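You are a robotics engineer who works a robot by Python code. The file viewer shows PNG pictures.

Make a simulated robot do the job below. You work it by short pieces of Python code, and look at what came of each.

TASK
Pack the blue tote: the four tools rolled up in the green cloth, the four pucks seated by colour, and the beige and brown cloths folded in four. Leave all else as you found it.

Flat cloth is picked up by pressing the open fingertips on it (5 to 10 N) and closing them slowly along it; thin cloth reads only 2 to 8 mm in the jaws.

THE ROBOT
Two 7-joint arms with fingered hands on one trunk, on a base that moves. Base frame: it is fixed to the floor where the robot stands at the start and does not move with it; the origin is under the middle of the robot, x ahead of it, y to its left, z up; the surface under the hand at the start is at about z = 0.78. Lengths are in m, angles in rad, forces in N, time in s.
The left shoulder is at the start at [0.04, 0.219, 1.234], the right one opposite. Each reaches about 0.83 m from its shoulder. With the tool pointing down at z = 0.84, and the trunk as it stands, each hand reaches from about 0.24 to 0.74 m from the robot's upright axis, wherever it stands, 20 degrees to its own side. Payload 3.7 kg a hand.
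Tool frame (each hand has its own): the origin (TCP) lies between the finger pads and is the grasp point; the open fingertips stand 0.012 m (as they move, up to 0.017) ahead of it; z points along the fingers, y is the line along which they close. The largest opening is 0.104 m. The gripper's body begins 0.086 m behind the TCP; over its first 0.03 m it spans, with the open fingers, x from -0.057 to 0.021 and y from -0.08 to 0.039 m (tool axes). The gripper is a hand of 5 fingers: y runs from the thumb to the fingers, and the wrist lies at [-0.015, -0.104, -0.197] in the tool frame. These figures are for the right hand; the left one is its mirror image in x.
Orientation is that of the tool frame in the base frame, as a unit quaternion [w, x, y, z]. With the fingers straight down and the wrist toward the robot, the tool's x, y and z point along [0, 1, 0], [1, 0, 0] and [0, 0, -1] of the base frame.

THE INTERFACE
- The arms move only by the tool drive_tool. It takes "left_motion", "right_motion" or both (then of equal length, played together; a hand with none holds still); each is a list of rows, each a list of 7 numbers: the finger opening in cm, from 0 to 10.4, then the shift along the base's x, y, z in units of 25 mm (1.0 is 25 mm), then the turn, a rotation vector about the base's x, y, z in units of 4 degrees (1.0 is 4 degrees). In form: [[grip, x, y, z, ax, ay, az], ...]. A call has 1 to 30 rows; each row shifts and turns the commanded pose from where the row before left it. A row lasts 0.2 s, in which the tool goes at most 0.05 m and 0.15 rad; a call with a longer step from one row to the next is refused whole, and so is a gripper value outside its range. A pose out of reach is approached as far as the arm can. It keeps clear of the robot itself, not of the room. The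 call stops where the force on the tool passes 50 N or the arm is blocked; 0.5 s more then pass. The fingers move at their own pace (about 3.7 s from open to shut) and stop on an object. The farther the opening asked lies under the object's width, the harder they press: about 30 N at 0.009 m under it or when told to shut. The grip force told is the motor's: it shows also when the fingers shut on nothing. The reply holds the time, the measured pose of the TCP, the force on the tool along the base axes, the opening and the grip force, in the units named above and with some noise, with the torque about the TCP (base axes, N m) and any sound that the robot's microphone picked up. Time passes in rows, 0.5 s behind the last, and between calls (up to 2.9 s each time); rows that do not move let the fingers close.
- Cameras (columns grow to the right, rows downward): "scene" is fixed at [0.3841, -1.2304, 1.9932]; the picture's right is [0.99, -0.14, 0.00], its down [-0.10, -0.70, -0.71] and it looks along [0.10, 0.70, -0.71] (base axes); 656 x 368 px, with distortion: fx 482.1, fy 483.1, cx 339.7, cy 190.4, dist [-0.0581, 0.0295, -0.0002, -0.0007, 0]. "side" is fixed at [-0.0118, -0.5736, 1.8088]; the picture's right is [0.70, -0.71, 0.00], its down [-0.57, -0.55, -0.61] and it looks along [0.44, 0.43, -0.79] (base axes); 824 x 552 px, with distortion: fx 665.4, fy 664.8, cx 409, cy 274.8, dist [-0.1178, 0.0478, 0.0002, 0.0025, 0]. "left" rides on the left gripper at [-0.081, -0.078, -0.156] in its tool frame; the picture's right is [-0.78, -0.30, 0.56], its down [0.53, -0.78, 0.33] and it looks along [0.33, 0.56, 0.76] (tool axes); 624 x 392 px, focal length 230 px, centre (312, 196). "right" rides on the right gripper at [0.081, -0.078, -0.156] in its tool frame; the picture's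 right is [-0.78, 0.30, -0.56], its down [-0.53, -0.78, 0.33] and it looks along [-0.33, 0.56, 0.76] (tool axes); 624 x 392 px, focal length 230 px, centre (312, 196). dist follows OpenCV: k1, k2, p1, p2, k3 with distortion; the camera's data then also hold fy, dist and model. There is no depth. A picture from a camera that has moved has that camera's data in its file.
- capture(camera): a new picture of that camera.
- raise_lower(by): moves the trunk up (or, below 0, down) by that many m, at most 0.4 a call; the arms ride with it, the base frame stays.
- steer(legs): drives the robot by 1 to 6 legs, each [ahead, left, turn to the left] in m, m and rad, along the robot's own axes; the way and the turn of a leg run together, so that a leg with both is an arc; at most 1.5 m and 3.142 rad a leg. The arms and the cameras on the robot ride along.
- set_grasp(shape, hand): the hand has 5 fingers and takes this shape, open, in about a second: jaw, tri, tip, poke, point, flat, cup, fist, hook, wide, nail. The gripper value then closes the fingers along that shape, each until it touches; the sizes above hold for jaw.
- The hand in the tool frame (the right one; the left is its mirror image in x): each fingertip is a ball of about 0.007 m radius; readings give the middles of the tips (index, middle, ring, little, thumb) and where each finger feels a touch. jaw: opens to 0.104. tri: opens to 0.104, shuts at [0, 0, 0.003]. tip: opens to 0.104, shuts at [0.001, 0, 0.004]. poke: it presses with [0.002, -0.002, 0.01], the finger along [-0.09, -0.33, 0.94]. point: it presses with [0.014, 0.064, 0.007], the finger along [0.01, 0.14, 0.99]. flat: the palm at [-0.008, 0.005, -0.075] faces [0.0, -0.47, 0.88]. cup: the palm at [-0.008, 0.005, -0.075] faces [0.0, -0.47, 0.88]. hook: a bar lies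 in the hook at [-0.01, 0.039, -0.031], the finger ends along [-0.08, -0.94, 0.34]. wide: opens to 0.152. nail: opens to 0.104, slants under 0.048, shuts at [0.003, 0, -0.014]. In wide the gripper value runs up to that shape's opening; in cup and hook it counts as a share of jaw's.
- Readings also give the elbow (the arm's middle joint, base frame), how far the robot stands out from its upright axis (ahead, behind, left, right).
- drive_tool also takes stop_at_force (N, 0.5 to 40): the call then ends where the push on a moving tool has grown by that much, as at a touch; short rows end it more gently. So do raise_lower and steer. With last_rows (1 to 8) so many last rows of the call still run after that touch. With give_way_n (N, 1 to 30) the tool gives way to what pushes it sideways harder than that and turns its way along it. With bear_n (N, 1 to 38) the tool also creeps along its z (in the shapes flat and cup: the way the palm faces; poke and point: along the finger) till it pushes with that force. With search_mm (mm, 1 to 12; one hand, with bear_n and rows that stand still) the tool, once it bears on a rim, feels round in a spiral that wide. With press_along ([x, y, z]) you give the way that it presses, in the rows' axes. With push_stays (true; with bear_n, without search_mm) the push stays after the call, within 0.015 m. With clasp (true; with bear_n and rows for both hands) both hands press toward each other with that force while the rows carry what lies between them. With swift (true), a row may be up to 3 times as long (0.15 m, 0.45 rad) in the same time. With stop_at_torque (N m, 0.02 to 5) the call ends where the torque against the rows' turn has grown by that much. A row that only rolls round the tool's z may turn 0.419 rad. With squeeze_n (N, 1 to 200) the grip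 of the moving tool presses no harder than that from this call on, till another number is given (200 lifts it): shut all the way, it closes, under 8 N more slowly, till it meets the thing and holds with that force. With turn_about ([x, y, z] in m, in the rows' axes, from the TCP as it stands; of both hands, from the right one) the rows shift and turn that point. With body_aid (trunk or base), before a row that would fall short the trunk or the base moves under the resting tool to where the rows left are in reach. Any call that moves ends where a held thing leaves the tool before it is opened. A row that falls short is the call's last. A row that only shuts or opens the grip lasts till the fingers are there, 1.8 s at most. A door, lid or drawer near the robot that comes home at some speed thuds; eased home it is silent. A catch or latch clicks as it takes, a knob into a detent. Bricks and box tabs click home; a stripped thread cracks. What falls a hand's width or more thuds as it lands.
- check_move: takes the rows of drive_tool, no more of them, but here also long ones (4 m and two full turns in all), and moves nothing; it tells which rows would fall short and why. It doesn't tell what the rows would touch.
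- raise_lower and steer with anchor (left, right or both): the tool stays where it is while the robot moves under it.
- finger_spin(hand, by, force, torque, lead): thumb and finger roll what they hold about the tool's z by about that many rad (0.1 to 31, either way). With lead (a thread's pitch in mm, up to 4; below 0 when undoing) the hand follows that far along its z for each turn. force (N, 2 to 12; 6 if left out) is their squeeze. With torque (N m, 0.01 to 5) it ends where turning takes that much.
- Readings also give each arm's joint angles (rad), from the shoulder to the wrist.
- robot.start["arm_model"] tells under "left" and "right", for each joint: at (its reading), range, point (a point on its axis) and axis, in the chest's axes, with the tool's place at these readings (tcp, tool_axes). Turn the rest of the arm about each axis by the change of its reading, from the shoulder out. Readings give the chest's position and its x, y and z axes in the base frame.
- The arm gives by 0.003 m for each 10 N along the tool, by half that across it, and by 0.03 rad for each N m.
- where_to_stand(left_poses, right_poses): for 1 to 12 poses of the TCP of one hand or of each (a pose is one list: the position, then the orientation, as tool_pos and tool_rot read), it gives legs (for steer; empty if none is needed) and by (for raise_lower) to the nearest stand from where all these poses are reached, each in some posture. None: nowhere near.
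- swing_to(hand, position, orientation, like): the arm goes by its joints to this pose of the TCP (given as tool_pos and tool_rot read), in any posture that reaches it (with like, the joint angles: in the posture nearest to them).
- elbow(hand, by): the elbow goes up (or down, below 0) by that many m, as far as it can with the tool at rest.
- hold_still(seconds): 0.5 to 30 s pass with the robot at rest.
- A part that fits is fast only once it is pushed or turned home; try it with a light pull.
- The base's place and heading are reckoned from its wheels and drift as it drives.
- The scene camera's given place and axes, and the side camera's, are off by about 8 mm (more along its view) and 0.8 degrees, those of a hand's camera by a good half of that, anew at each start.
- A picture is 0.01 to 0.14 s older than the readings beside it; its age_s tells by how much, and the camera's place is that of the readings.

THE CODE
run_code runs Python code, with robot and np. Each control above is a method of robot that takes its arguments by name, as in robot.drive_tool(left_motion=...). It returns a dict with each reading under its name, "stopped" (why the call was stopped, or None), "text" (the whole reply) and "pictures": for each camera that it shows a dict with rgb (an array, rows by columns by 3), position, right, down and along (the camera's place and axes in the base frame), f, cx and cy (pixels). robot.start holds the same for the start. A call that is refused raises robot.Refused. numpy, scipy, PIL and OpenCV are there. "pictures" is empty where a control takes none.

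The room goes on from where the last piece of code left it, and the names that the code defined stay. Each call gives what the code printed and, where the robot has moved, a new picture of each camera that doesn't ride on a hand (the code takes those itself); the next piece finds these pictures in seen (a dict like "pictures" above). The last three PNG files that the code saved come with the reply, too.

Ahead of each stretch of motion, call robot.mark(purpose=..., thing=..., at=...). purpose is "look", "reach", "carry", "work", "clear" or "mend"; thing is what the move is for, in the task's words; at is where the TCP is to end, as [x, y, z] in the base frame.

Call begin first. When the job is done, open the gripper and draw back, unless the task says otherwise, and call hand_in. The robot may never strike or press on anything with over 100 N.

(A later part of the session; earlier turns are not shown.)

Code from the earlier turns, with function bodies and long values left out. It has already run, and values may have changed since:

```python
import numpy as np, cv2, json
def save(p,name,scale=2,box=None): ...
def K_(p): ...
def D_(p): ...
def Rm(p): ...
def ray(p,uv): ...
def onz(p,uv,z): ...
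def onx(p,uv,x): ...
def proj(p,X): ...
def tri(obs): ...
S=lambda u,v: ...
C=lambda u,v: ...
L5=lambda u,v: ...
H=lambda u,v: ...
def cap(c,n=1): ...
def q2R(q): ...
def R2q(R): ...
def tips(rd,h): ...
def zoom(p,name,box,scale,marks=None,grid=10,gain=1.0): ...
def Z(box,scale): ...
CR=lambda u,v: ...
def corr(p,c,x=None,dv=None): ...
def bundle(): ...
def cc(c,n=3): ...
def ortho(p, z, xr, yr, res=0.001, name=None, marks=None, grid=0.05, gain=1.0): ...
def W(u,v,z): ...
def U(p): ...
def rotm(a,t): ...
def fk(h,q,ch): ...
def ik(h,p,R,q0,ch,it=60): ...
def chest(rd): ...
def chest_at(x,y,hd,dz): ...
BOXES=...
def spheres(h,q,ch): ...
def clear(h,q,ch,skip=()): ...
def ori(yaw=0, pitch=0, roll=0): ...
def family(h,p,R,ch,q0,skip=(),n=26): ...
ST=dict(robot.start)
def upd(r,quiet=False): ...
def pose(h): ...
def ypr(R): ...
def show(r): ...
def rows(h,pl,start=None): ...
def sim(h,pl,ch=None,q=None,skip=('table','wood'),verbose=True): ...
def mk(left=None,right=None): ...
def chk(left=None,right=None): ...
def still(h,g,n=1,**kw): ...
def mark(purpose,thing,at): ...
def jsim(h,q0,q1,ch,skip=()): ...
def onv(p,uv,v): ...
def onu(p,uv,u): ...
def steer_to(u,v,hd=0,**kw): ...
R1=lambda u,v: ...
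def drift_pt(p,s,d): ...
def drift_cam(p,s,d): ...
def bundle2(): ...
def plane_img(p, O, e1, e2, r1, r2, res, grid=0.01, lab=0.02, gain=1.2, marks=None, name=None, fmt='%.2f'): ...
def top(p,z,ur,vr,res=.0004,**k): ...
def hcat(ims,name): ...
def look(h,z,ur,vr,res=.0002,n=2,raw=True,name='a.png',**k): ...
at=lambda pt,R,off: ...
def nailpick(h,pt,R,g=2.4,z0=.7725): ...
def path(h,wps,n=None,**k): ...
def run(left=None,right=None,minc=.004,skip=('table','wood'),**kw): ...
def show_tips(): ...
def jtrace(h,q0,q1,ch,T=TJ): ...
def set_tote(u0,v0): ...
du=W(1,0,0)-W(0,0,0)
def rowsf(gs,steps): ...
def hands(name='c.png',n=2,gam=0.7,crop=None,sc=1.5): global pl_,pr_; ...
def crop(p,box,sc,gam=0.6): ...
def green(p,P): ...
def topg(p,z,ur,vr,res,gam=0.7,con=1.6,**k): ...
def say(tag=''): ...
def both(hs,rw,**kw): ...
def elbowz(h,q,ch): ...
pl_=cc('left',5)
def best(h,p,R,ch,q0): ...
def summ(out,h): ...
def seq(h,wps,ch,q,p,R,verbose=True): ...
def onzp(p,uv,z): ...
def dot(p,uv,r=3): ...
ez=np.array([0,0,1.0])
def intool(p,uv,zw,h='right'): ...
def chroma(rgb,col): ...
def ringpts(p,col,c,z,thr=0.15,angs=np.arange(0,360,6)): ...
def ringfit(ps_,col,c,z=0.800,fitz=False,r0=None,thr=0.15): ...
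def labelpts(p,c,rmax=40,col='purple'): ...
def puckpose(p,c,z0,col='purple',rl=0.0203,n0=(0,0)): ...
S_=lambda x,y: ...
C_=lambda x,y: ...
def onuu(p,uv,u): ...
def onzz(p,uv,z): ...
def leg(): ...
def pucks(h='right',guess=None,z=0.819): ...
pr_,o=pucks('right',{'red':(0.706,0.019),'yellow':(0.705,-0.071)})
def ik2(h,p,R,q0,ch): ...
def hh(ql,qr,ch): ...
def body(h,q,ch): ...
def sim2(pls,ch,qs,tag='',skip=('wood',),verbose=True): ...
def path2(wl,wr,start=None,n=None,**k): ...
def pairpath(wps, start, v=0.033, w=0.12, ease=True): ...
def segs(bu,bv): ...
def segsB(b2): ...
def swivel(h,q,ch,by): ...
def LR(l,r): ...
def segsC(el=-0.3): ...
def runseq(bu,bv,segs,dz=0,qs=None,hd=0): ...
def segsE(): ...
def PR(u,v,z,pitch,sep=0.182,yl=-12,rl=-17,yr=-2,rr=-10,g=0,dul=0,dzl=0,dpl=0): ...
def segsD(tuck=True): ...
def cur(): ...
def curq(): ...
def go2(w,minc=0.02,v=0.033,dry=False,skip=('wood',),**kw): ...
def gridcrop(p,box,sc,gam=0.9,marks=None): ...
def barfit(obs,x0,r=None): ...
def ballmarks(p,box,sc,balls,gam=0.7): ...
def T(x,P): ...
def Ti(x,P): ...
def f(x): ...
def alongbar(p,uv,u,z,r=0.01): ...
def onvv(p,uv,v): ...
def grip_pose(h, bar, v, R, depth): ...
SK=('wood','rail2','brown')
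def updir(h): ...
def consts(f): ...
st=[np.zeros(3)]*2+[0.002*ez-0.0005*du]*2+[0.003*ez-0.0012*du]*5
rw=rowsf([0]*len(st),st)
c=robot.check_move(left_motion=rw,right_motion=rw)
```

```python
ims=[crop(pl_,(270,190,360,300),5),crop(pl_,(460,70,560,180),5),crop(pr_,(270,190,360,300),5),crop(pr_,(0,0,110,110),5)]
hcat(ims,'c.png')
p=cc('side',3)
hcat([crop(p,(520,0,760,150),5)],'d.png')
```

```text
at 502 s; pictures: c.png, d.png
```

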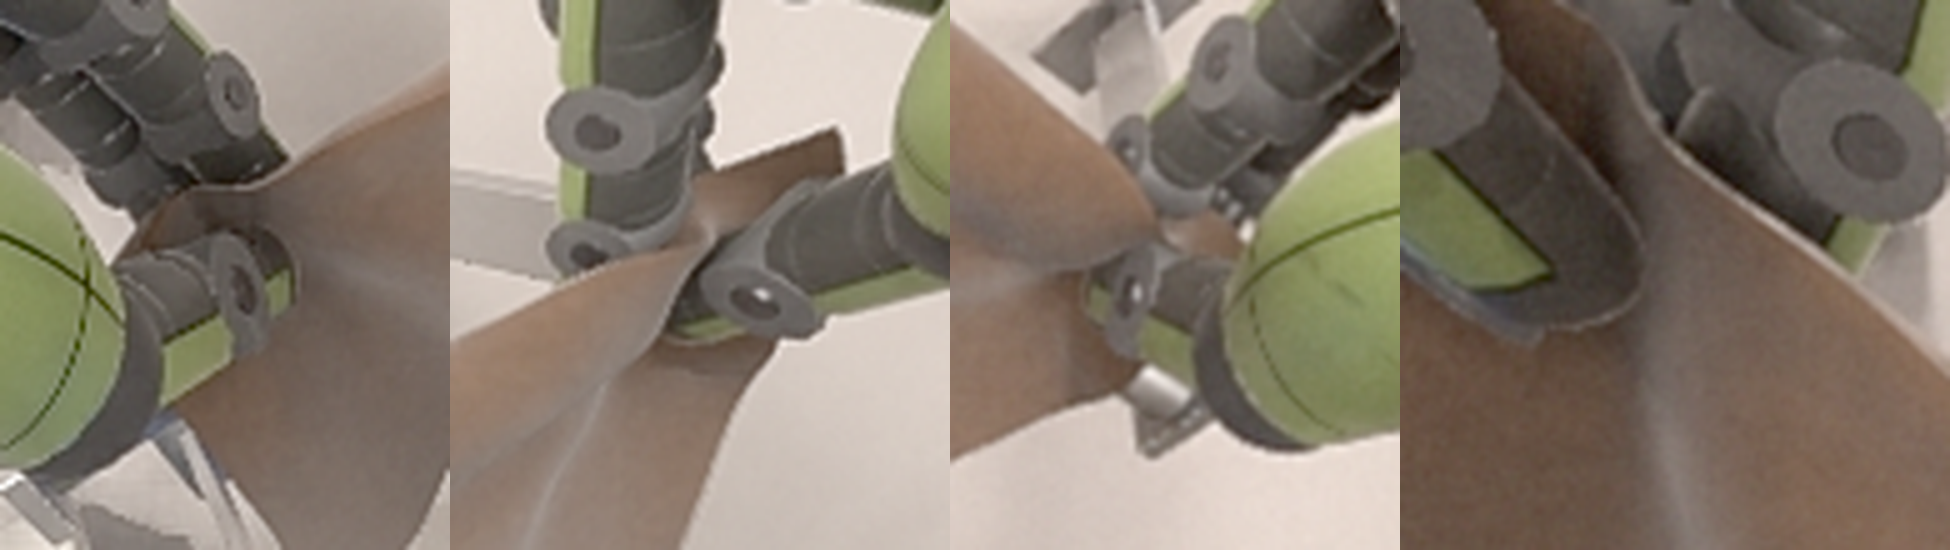

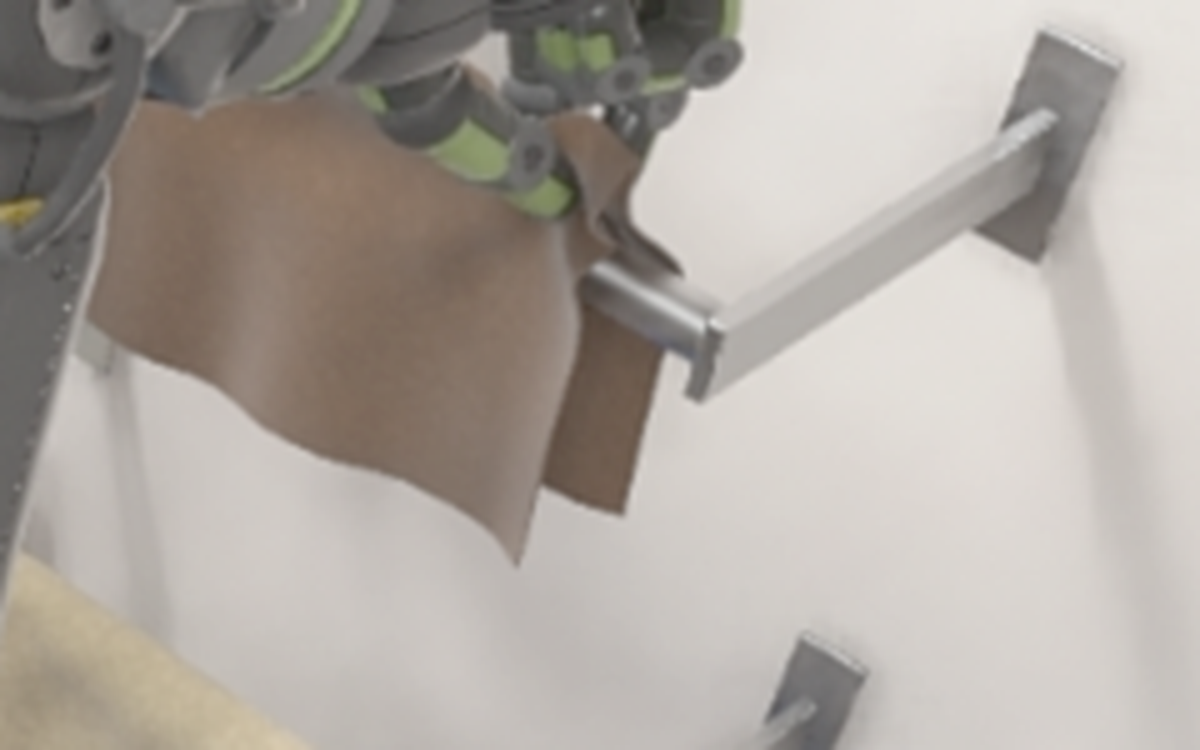

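```python
vc=-0.1266
def PB(u,v,z,pitch,sep=0.190,**k):
    k.setdefault('dul',0.006)
    k['dzl']=k.get('dzl',0)-0.002
    return PR(u,v,z,pitch,sep=sep,**k)
off=[PB(0.658,vc,1.395,31,sep=0.194,dpl=-6),PB(0.625,vc,1.41,36,sep=0.191,dpl=-2)]
SK=('wood','rail2','brown')
try:
    r=go2(off,dry=True,skip=SK)
except Exception as e: print('ERR',e)
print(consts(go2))
```

```text
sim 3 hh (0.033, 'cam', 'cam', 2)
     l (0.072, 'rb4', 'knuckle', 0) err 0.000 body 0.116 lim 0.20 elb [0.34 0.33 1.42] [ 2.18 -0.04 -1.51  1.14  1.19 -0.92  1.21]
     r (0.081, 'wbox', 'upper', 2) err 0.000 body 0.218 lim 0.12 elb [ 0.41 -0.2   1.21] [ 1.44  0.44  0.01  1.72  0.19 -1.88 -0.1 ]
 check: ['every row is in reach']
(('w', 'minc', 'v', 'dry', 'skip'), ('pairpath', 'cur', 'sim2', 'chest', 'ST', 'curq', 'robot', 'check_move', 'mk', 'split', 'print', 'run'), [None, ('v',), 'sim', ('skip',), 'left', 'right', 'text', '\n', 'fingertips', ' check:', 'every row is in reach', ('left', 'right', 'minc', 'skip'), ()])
at 502 s; pictures: scene, side
```

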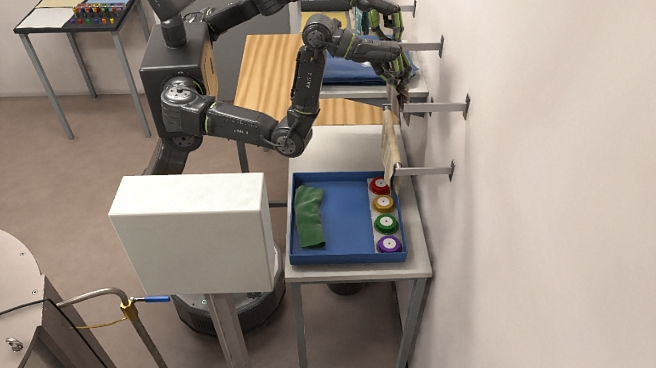

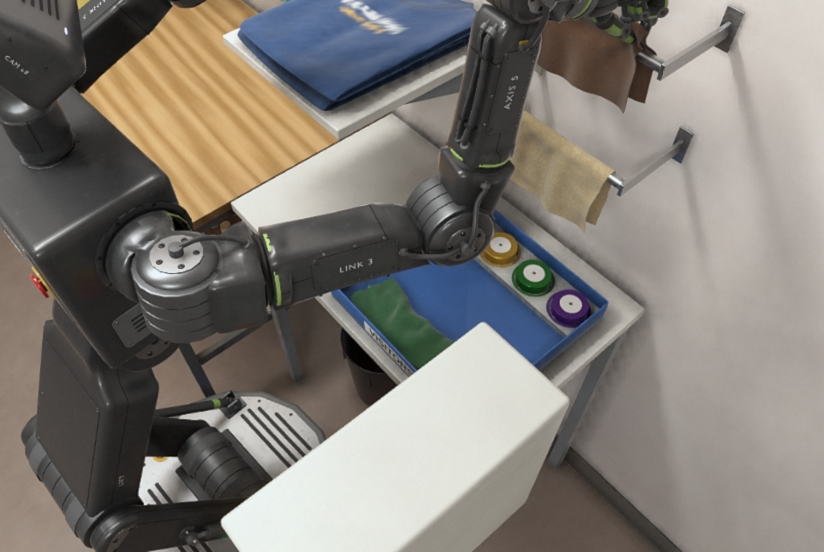

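```python
b=ST['robot x, y, heading']; bu,bv=U([b[0],b[1],0])[:2]; print(bu,bv)
vl=-0.010
segs=[('off',[cur()]+off),('steer',(-0.16,0.18)),
('down1',[PB(0.39,vc+0.09,1.28,38),PB(0.375,vc+0.11,1.15,38),PB(0.38,vc+0.12,1.04,38),PB(0.43,vc+0.16,0.985,38)]),
('elbow',('left',-0.1)),('steer',(-0.01,0.135)),
('down2',[PB(0.655,vl,0.965,38)]),
('lay',[PB(0.63,vl,0.90,35,dzl=.015),PB(0.575,vl,0.845,27,dzl=.025),PB(0.53,vl,0.82,20,dzl=.035)])]
try:
    runseq(bu,bv,segs)
except Exception as e:
    import traceback; traceback.print_exc()
```

```text
0.058477502492803916 0.12252947279003577
BASE 0.058477502492803916 0.12252947279003577 0 0
off 4 hh (0.033, 'cam', 'cam', 3)
     l (0.058, 'rb4', 'knuckle', 0) err 0.000 body 0.110 lim 0.13 elb [0.34 0.33 1.42] [ 2.18 -0.03 -1.52  1.14  1.19 -0.92  1.21]
     r (0.071, 'rail2', 'knuckle', 0) err 0.000 body 0.217 lim 0.13 elb [ 0.41 -0.2   1.21] [ 1.43  0.43  0.01  1.73  0.19 -1.88 -0.09]
  steer (-0.16, 0.18) [(array([0.413, 0.026, 1.408]), (0.1, 'rb4', 'knuckle')), (array([ 0.407, -0.165,  1.41 ]), (0.079, 'wbox', 'upper'))]
down1 18 hh (0.032, 'cam', 'cam', 2)
     l (0.048, 'shelf', 'knuckle', 11) err 0.000 body 0.137 lim 0.38 elb [0.16 0.49 1.18] [ 1.42  0.27 -1.94  1.57 -0.21 -0.8   2.15]
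     r (0.125, 'wbox', 'upper', 0) err 0.000 body 0.051 lim 0.13 elb [-0.02 -0.06  0.93] [ 0.18  0.1   0.    1.98 -0.25 -0.89  0.17]
  elbow ('left', -0.1) [0.12 0.5  1.08] [ 1.03  0.31 -1.41  1.57 -0.17 -0.72  1.56]
  steer (-0.01, 0.135) [(array([0.586, 0.083, 0.983]), (0.025, 'shelf', 'wrist')), (array([ 0.58 , -0.107,  0.985]), (0.084, 'shelf', 'cam'))]
down2 3 hh (0.032, 'cam', 'cam', 0)
     l (0.025, 'shelf', 'wrist', 0) err 0.000 body 0.154 lim 0.57 elb [0.29 0.41 1.09] [ 1.07  0.17 -1.39  1.16 -0.18 -0.45  1.59]
     r (0.019, 'beige', 'knuckle', 2) err 0.000 body 0.049 lim 0.49 elb [ 0.18 -0.1   0.95] [ 0.37  0.09 -0.    1.64 -0.28 -0.74  0.21]
lay 8 hh (0.033, 'cam', 'cam', 0)
     l (0.044, 'shelf', 'wrist', 0) err 0.000 body 0.143 lim 0.57 elb [0.26 0.44 1.06] [ 0.96  0.28 -1.53  1.46  0.04 -0.71  1.53]
     r (0.021, 'beige', 'knuckle', 0) err 0.000 body 0.043 lim 0.47 elb [ 0.08 -0.12  0.92] [ 0.03  0.15 -0.06  1.78 -0.25 -0.87  0.28]
at 502 s; pictures: none, as the robot has not moved
```

```python
mark('carry','brown cloth',W(0.625,vc,1.41))
go2(off,skip=SK,v=0.014)
say('off')
hands('c.png',2)
```

```text
sim 7 hh (0.033, 'cam', 'cam', 5)
     l (0.059, 'rb4', 'knuckle', 0) err 0.000 body 0.106 lim 0.12 elb [0.34 0.33 1.41] [ 2.18 -0.04 -1.5   1.14  1.19 -0.93  1.2 ]
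     r (0.08, 'rb3', 'knuckle', 0) err 0.000 body 0.218 lim 0.12 elb [ 0.41 -0.2   1.21] [ 1.44  0.44  0.01  1.72  0.19 -1.88 -0.1 ]
 check: ['every row is in reach']
t 504.1 stopped: None | base [0.0675, 0.1178, -0.003] chest z 1.2324
  left uvz [ 0.6305 -0.0313  1.4081] ypr [-12.3  33.9 -16.9] F [-0.1, -0.4, -0.3] w 0.0 gf 14.2 elb [0.34 0.34 1.42] q [ 2.2  -0.03 -1.52  1.15  1.2  -0.92  1.21] (0.104, 'rb4', 'knuckle')
  right uvz [ 0.6244 -0.2212  1.4108] ypr [-1.9 36.  -9.9] F [0.3, 0.0, -0.8] w 0.0 gf 15.0 elb [ 0.41 -0.2   1.22] q [ 1.45  0.43  0.01  1.73  0.19 -1.9  -0.09] (0.082, 'wbox', 'elbow')
   {"left joints allow a turn about the tool's z of": [1.222, -0.698], "right joints allow a turn about the tool's z of": [2.443, -1.92], 'stops so far': '1, the hardest at 52 N'}
off left w 0.0 gf 14.2 [[-0.0086, 0.0034, 0.0026], [0.0071, 0.0013, 0.0051], [-0.0021, -0.0088, 0.002]]
off right w 0.0 gf 15.0 [[0.008, 0.0, 0.0028], [-0.0096, 0.0024, 0.0052], [-0.0019, -0.0093, 0.0029]]
at 504 s; pictures: scene, side, c.png
```

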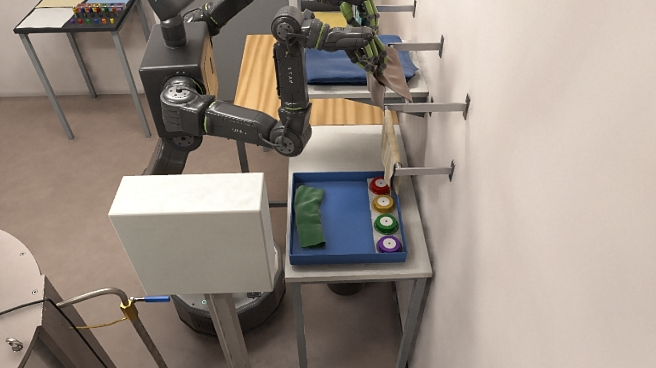

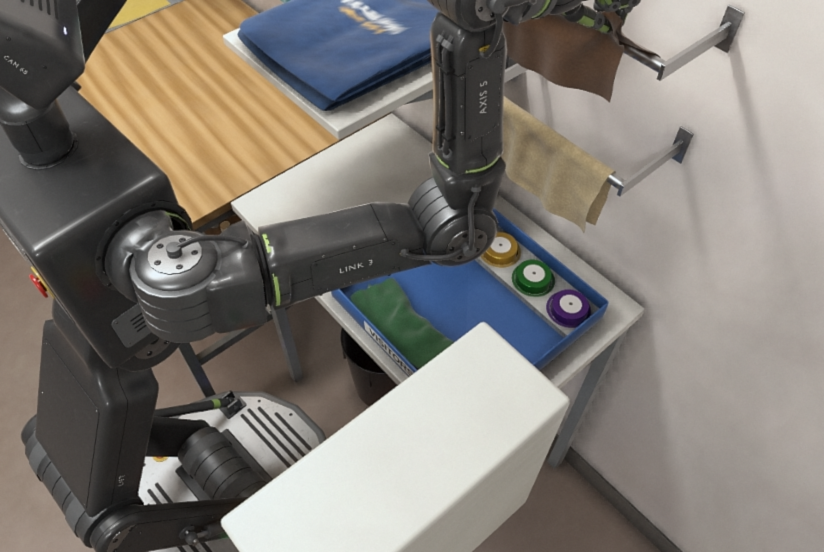

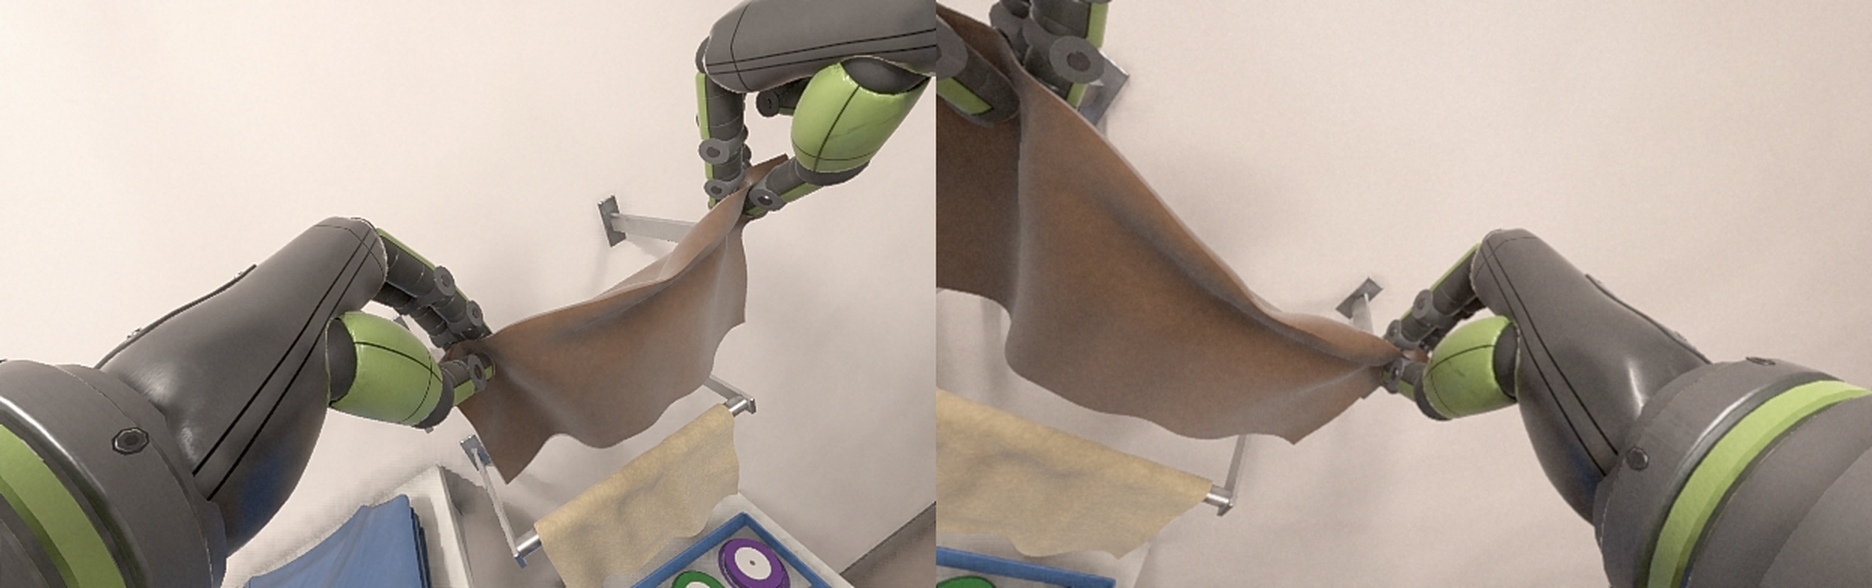

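```python
print(ST['t'], ST['robot x, y, heading'])
for h in ['left','right']: print(h,U(pose(h)[0]).round(4))
assert abs(ST['t']-504.1)<1 and abs(ST['robot x, y, heading'][0]-0.0675)<0.005
mark('carry','brown cloth',W(0.41,-0.07,1.41))
steer_to(-0.16,0.18)
say('back')
hands('c.png',2)
```

```text
504.1 [0.0675, 0.1178, -0.003]
left [ 0.6305 -0.0313  1.4081]
right [ 0.6244 -0.2212  1.4108]
t 506.7 stopped: None | base [-0.1536, 0.1878, -0.009] chest z 1.2325
  left uvz [0.4037 0.0248 1.4094] ypr [-12.5  34.2 -16.7] F [0.2, -0.2, -0.2] w 0.0 gf 15.2 elb [0.11 0.39 1.42] q [ 2.19 -0.03 -1.52  1.15  1.2  -0.92  1.21] (0.226, 'shelf', 'knuckle')
  right uvz [ 0.3969 -0.1651  1.412 ] ypr [-2.  36.1 -9.9] F [0.5, -0.2, 0.1] w 0.0 gf 14.6 elb [ 0.19 -0.15  1.22] q [ 1.45  0.43  0.01  1.73  0.19 -1.9  -0.09] (0.126, 'wbox', 'upper')
   {'stops so far': '1, the hardest at 52 N'}
back left w 0.0 gf 15.2 [[-0.0086, 0.0034, 0.0026], [0.0071, 0.0013, 0.0051], [-0.0021, -0.0088, 0.002]]
back right w 0.0 gf 14.6 [[0.008, 0.0, 0.0028], [-0.0096, 0.0024, 0.0052], [-0.0019, -0.0093, 0.0029]]
at 508 s; pictures: scene, side, c.png
```

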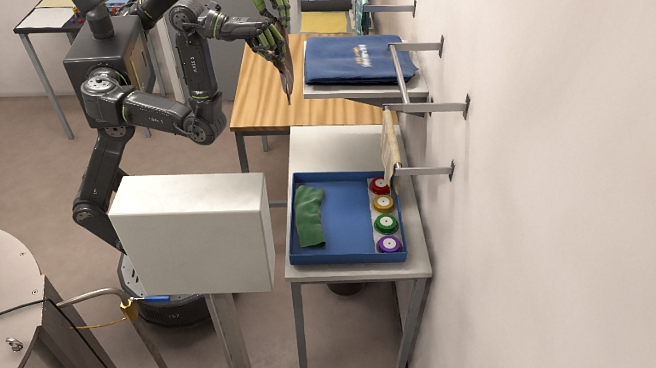

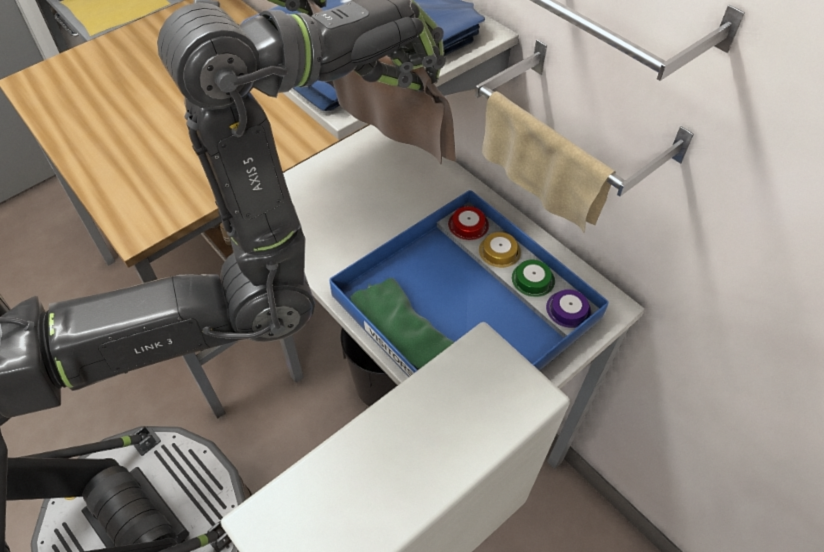

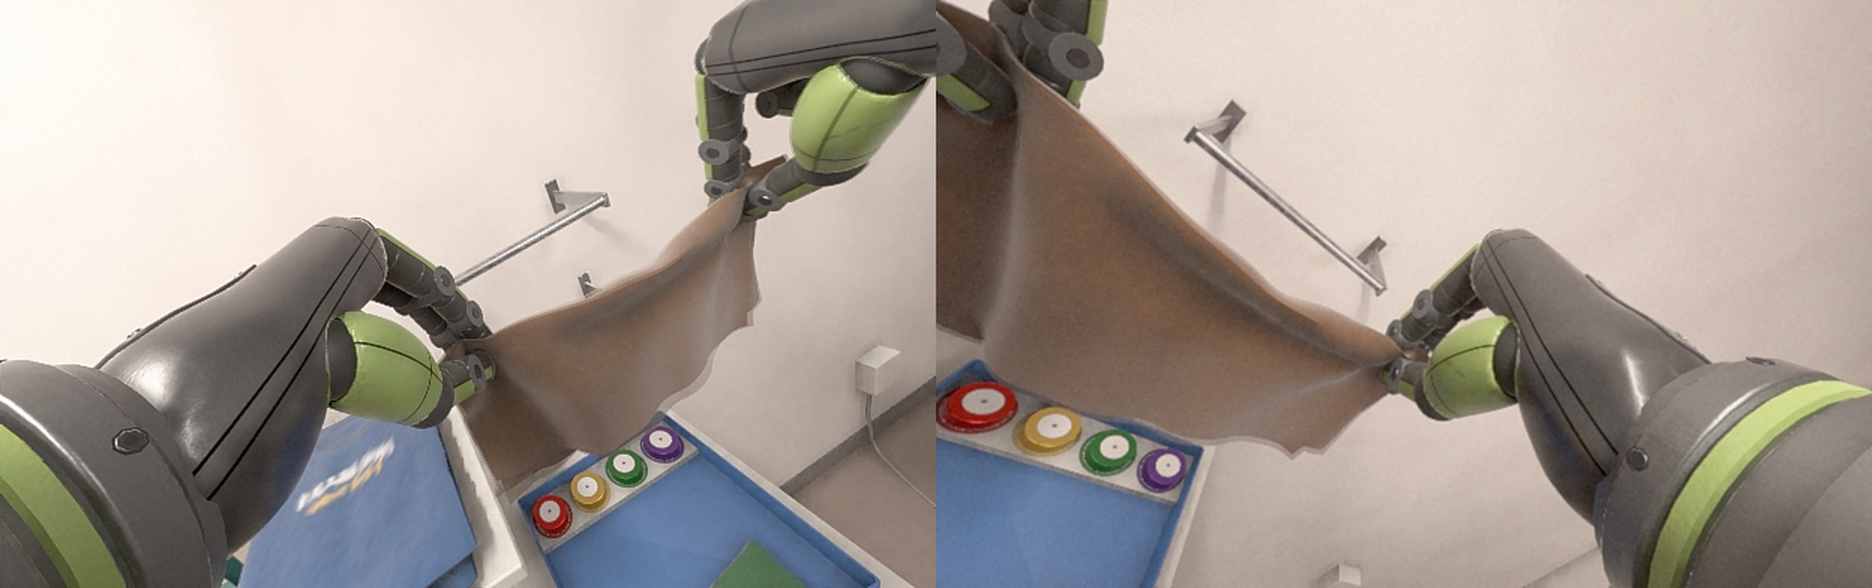

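```python
BOXES.pop('brown',None)
SK=('wood',)
b=ST['robot x, y, heading']; bu,bv=U([b[0],b[1],0])[:2]; print(bu,bv)
S_=0.192
d1=[PB(0.385,vc+0.085,1.28,38,S_),PB(0.372,vc+0.11,1.15,38,S_),PB(0.377,vc+0.12,1.04,38,S_),PB(0.425,vc+0.16,0.985,38,S_)]
segs=[('down1',[cur()]+d1),('elbow',('left',-0.1)),('steer',(-0.01,0.135)),
('down2',[PB(0.655,vl,0.965,38,S_)])]
runseq(bu,bv,segs)
go2(d1,dry=True)
```

```text
-0.1672486414074421 0.17575463563549282
BASE -0.1672486414074421 0.17575463563549282 0 0
Traceback (most recent call last):
  File "code221", line 8, in <module>
    runseq(bu,bv,segs)
    ~~~~~~^^^^^^^^^^^^
  File "code199", line 14, in runseq
    qs=sim2(pairpath(w,st),ch,qs,tag)
            ~~~~~~~~^^^^^^
  File "code196", line 48, in pairpath
    Rr_=Slerp(s,Rot.from_matrix(np.array(RR[h])))(t).as_matrix(); gg=[wps[min(len(wps),max(1,int(np.searchsorted(s,x-1e-9))))-1][h][2] for x in t]
                                                                      ~~~~~~~~~~~~~~~~~~~~~~~~~~~~~~~~~~~~~~~~~~~~~~~~~~~~~~~~~~~~~^^^
IndexError: tuple index out of range
at 508 s; pictures: none, as the robot has not moved
```

```python
segs=[('down1',d1),('elbow',('left',-0.1)),('steer',(-0.01,0.135)),
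('down2',[PB(0.655,vl,0.965,38,S_)])]
runseq(bu,bv,segs)
go2(d1,dry=True)
```

```text
BASE -0.1672486414074421 0.17575463563549282 0 0
down1 18 hh (0.032, 'cam', 'cam', 0)
     l (0.051, 'shelf', 'knuckle', 11) err 0.000 body 0.135 lim 0.38 elb [0.16 0.49 1.18] [ 1.42  0.28 -1.94  1.57 -0.22 -0.79  2.15]
     r (0.12, 'wbox', 'elbow', 1) err 0.000 body 0.050 lim 0.11 elb [-0.03 -0.07  0.93] [ 0.19  0.1  -0.    1.97 -0.26 -0.89  0.18]
  elbow ('left', -0.1) [0.11 0.5  1.08] [ 1.03  0.32 -1.4   1.57 -0.17 -0.71  1.56]
  steer (-0.01, 0.135) [(array([0.588, 0.089, 0.983]), (0.024, 'shelf', 'wrist')), (array([ 0.582, -0.103,  0.985]), (0.082, 'shelf', 'cam'))]
down2 3 hh (0.034, 'cam', 'cam', 0)
     l (0.025, 'shelf', 'wrist', 0) err 0.000 body 0.155 lim 0.57 elb [0.29 0.41 1.09] [ 1.07  0.17 -1.39  1.16 -0.18 -0.45  1.59]
     r (0.019, 'beige', 'knuckle', 2) err 0.000 body 0.050 lim 0.50 elb [ 0.18 -0.1   0.95] [ 0.37  0.09 -0.    1.64 -0.28 -0.74  0.21]
sim 18 hh (0.032, 'cam', 'cam', 0)
     l (0.051, 'shelf', 'knuckle', 11) err 0.000 body 0.134 lim 0.37 elb [0.16 0.49 1.18] [ 1.43  0.27 -1.94  1.56 -0.21 -0.79  2.15]
     r (0.124, 'wbox', 'upper', 1) err 0.000 body 0.051 lim 0.12 elb [-0.03 -0.06  0.93] [ 0.19  0.1   0.01  1.98 -0.24 -0.89  0.16]
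 check: ['every row is in reach']
at 508 s; pictures: scene, side
```

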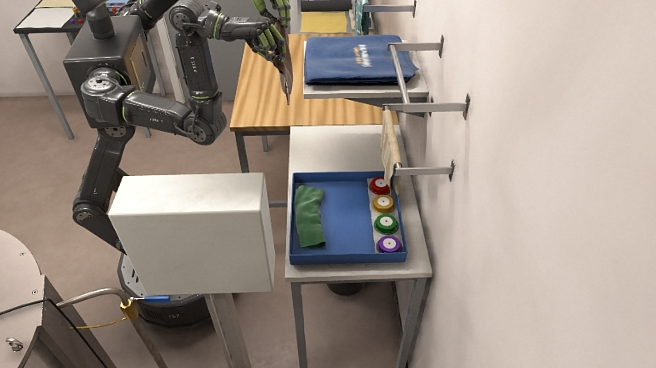

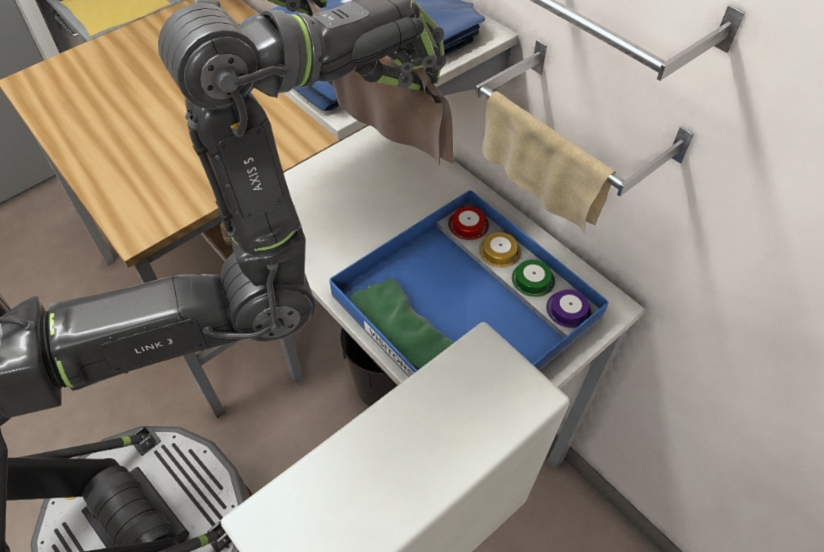

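```python
mark('carry','brown cloth',W(0.425,vc+0.16,0.985))
go2(d1,v=0.028)
if ST['stopped'] is None:
    upd(robot.elbow(hand='left',by=-0.1))
say('down')
hands('c.png',2)
```

```text
sim 21 hh (0.032, 'cam', 'cam', 0)
     l (0.051, 'shelf', 'knuckle', 13) err 0.000 body 0.133 lim 0.37 elb [0.16 0.49 1.18] [ 1.43  0.27 -1.94  1.56 -0.21 -0.79  2.15]
     r (0.124, 'wbox', 'upper', 1) err 0.000 body 0.050 lim 0.12 elb [-0.03 -0.06  0.93] [ 0.19  0.1   0.02  1.98 -0.24 -0.89  0.16]
 check: ['every row is in reach']
t 513.6 stopped: None | base [-0.1535, 0.1877, -0.009] chest z 1.2327
  left uvz [0.4332 0.1291 0.9821] ypr [-12.4  37.9 -16.8] F [-0.5, -0.6, 0.0] w 0.0 gf 15.3 elb [0.16 0.49 1.18] q [ 1.42  0.28 -1.92  1.57 -0.21 -0.79  2.13] (0.074, 'shelf', 'knuckle')
  right uvz [ 0.4273 -0.0636  0.9835] ypr [ -2.   38.  -10.1] F [0.0, 0.3, -0.8] w 0.0 gf 15.2 elb [-0.03 -0.1   0.93] q [ 0.2   0.22 -0.08  1.98 -0.27 -0.93  0.33] (0.127, 'shelf', 'knuckle')
   {"left joints allow a turn about the tool's z of": [5.76, -2.618], "right joints allow a turn about the tool's z of": [0.524, -4.887], 'stops so far': '1, the hardest at 52 N'}
t 515.1 stopped: None | base [-0.1535, 0.1877, -0.009] chest z 1.2328
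  left uvz [0.4334 0.1293 0.9821] ypr [-12.   38.  -16.9] F [-0.3, -0.4, 0.0] w 0.0 gf 14.9 elb [0.11 0.5  1.08] q [ 1.03  0.31 -1.39  1.56 -0.17 -0.72  1.55] (0.074, 'shelf', 'knuckle')
  right uvz [ 0.4271 -0.0636  0.9835] ypr [ -2.   38.  -10.1] F [0.0, 0.3, -0.8] w 0.0 gf 15.1 elb [-0.03 -0.1   0.93] q [ 0.2   0.22 -0.08  1.98 -0.27 -0.93  0.33] (0.127, 'shelf', 'knuckle')
   {'stops so far': '1, the hardest at 52 N'}
down left w 0.0 gf 14.9 [[-0.0086, 0.0034, 0.0026], [0.0071, 0.0013, 0.0051], [-0.0021, -0.0088, 0.002]]
down right w 0.0 gf 15.1 [[0.008, 0.0, 0.0028], [-0.0096, 0.0024, 0.0052], [-0.0019, -0.0093, 0.0029]]
at 516 s; pictures: scene, side, c.png
```

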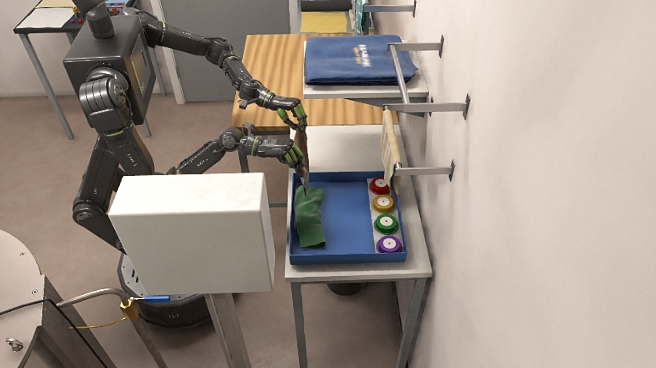

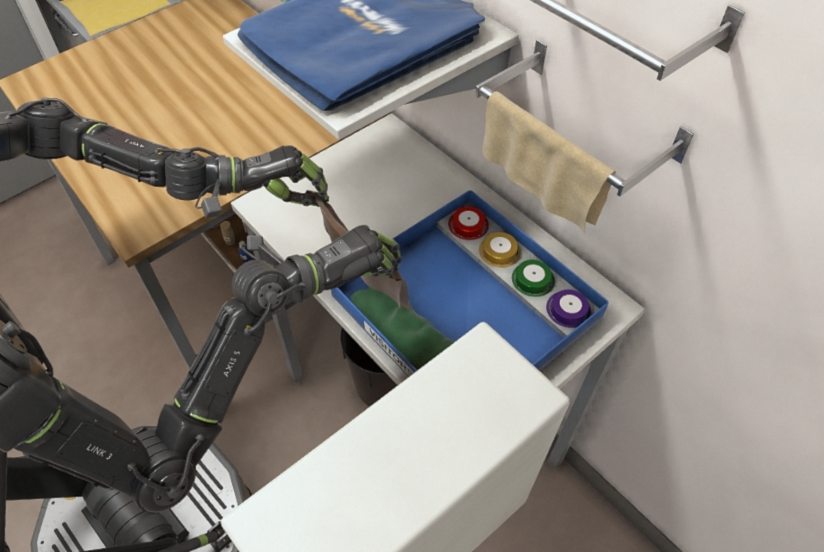

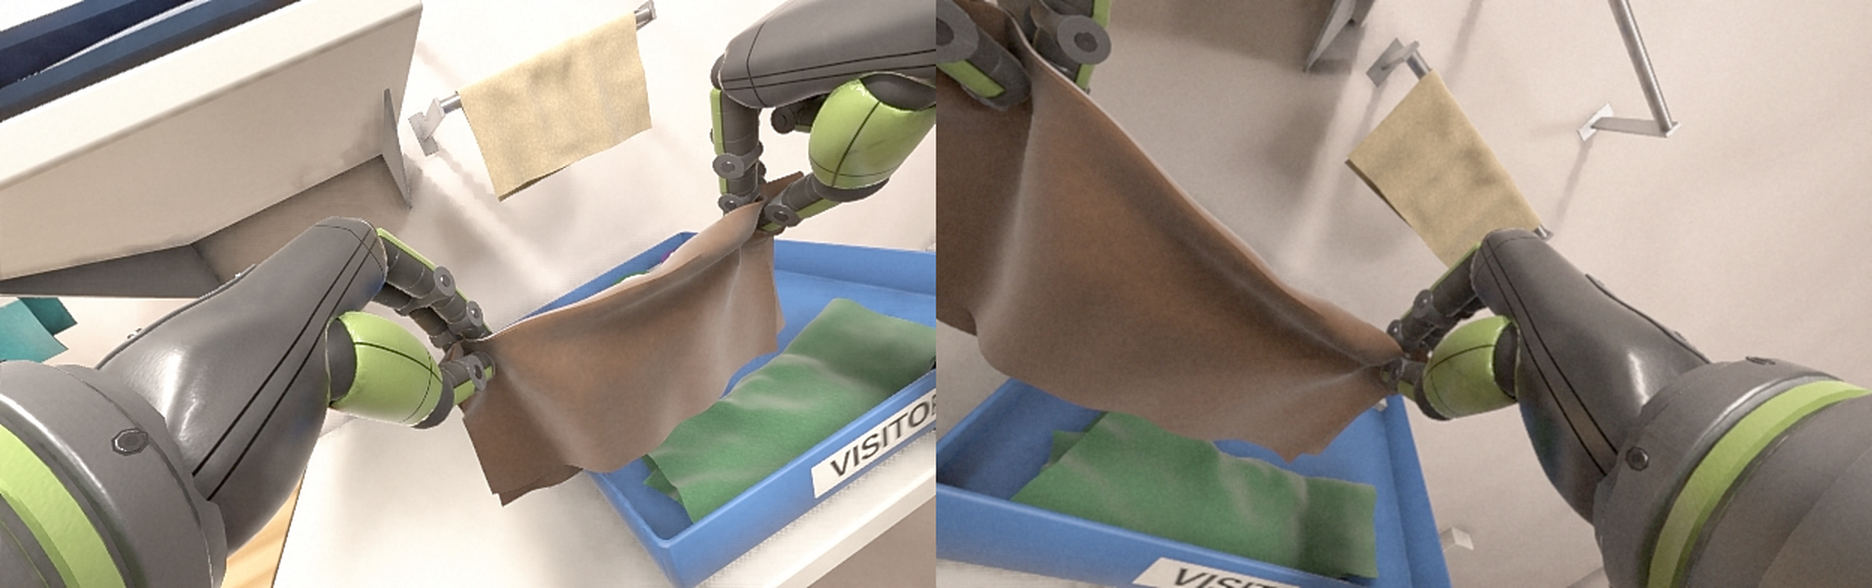

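```python
b=ST['robot x, y, heading']; bu,bv=U([b[0],b[1],0])[:2]
runseq(bu,bv,[('steer',(-0.01,0.132)),('down2',[PB(0.655,vl,0.965,38,S_)])])
mark('carry','brown cloth',W(0.585,vl,0.985))
steer_to(-0.01,0.132)
say('in')
hands('c.png',2)
```

```text
BASE -0.167141425021407 0.17566241499482294 0 0
  steer (-0.01, 0.132) [(array([0.588, 0.08 , 0.987]), (0.022, 'shelf', 'wrist')), (array([ 0.581, -0.112,  0.988]), (0.085, 'shelf', 'cam'))]
down2 3 hh (0.034, 'cam', 'cam', 0)
     l (0.023, 'shelf', 'wrist', 0) err 0.000 body 0.155 lim 0.58 elb [0.29 0.41 1.09] [ 1.07  0.18 -1.38  1.16 -0.18 -0.45  1.57]
     r (0.019, 'beige', 'knuckle', 2) err 0.000 body 0.074 lim 0.59 elb [ 0.18 -0.13  0.95] [ 0.38  0.18 -0.1   1.64 -0.31 -0.77  0.36]
t 517.8 stopped: None | base [-0.0005, 0.1369, -0.004] chest z 1.2329
  left uvz [0.5911 0.0852 0.982 ] ypr [-11.9  38.1 -17. ] F [-0.6, -0.4, -0.4] w 0.0 gf 15.0 elb [0.27 0.46 1.08] q [ 1.03  0.31 -1.4   1.57 -0.17 -0.72  1.55] (0.024, 'shelf', 'wrist')
  right uvz [ 0.585  -0.1068  0.9833] ypr [ -2.   38.  -10.1] F [0.0, -0.2, -0.7] w 0.0 gf 14.7 elb [ 0.13 -0.14  0.93] q [ 0.19  0.22 -0.08  1.98 -0.27 -0.93  0.33] (0.083, 'shelf', 'cam')
   {'stops so far': '1, the hardest at 52 N'}
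in left w 0.0 gf 15.0 [[-0.0086, 0.0034, 0.0026], [0.0071, 0.0013, 0.0051], [-0.0021, -0.0088, 0.002]]
in right w 0.0 gf 14.7 [[0.008, 0.0, 0.0028], [-0.0096, 0.0024, 0.0052], [-0.0019, -0.0093, 0.0029]]
at 518 s; pictures: scene, side, c.png
```

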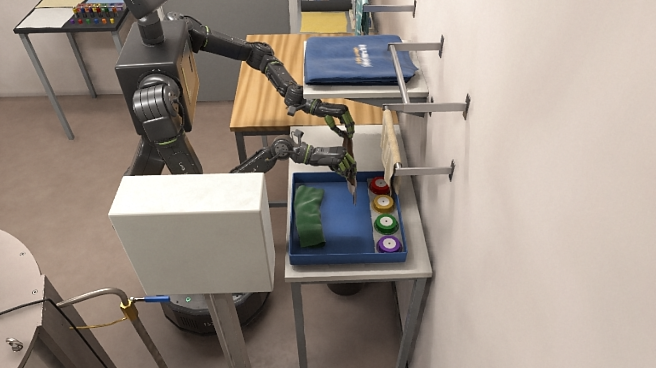

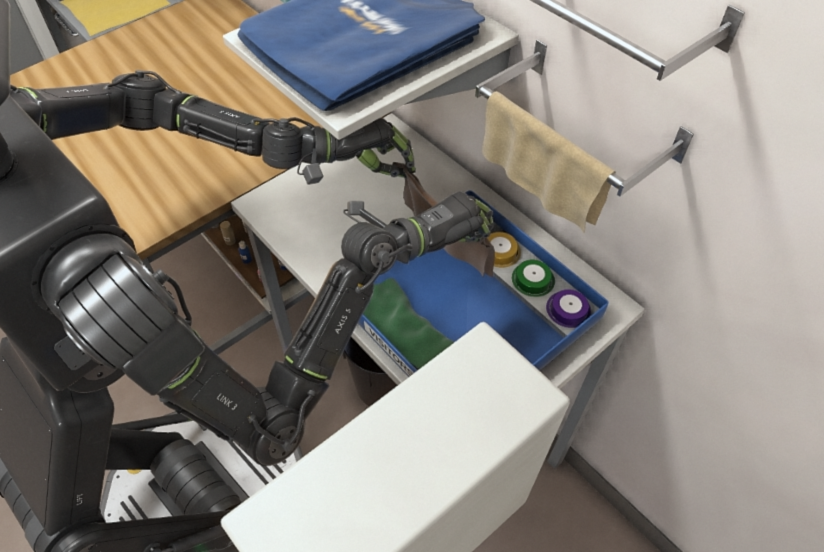

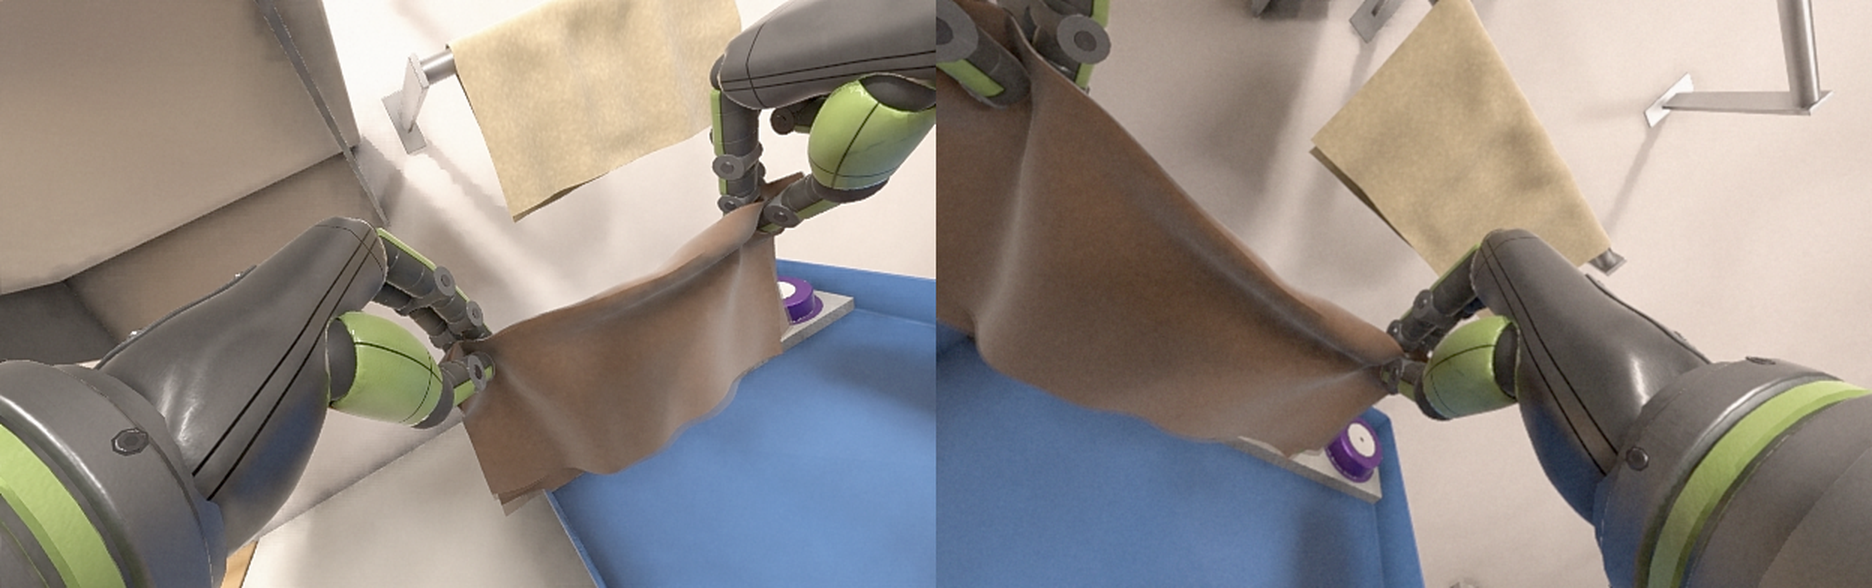

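```python
hands('c.png',3)
s=1.5
print('right cam: purple',U(onzp(pr_,((1362-936)/s,437/s),0.819)).round(4))
print('plate corner',U(onzp(pr_,((1378-936)/s,495/s),0.799)).round(4))
print('left cam plate corner',U(onzp(pl_,(852/s,298/s),0.799)).round(4))
for uv in [(553,492),(604,586),(542,492),(594,586)]:
    print('left rim',U(onzp(pl_,(uv[0]/s,uv[1]/s),0.831)).round(4))
for uv in [(1385,415),(1420,585)]:
    print('right rim',U(onzp(pr_,((uv[0]-936)/s,uv[1]/s),0.831)).round(4))
print('hem left corner', U(onuu(pl_,(505/s,513/s),0.594)).round(4), 'hem right corner L',U(onuu(pl_,(781/s,353/s),0.594)).round(4),'R',U(onuu(pr_,((1292-936)/s,458/s),0.587)).round(4))
print('hem mid',U(onuu(pl_,(610/s,472/s),0.594)).round(4),U(onuu(pl_,(700/s,420/s),0.594)).round(4))
a=top(pl_,0.831,(0.45,0.78),(-0.33,0.12),0.0006)
b=top(pr_,0.831,(0.45,0.78),(-0.33,0.12),0.0006)
hcat([a,b],'d.png')
```

```text
right cam: purple [ 0.7232 -0.1986  0.819 ]
plate corner [ 0.6794 -0.2396  0.799 ]
left cam plate corner [ 0.6705 -0.2219  0.799 ]
left rim [0.613 0.124 0.831]
left rim [0.5454 0.122  0.831 ]
left rim [0.6174 0.1315 0.831 ]
left rim [0.5477 0.1271 0.831 ]
right rim [ 0.7674 -0.2311  0.831 ]
right rim [ 0.5837 -0.2475  0.831 ]
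hem left corner [0.5839 0.157  0.8697] hem right corner L [ 0.6007 -0.0668  0.859 ] R [ 0.5939 -0.0698  0.8821]
hem mid [0.5894 0.0831 0.8508] [0.595  0.0085 0.8465]
at 519 s; pictures: c.png, d.png
```

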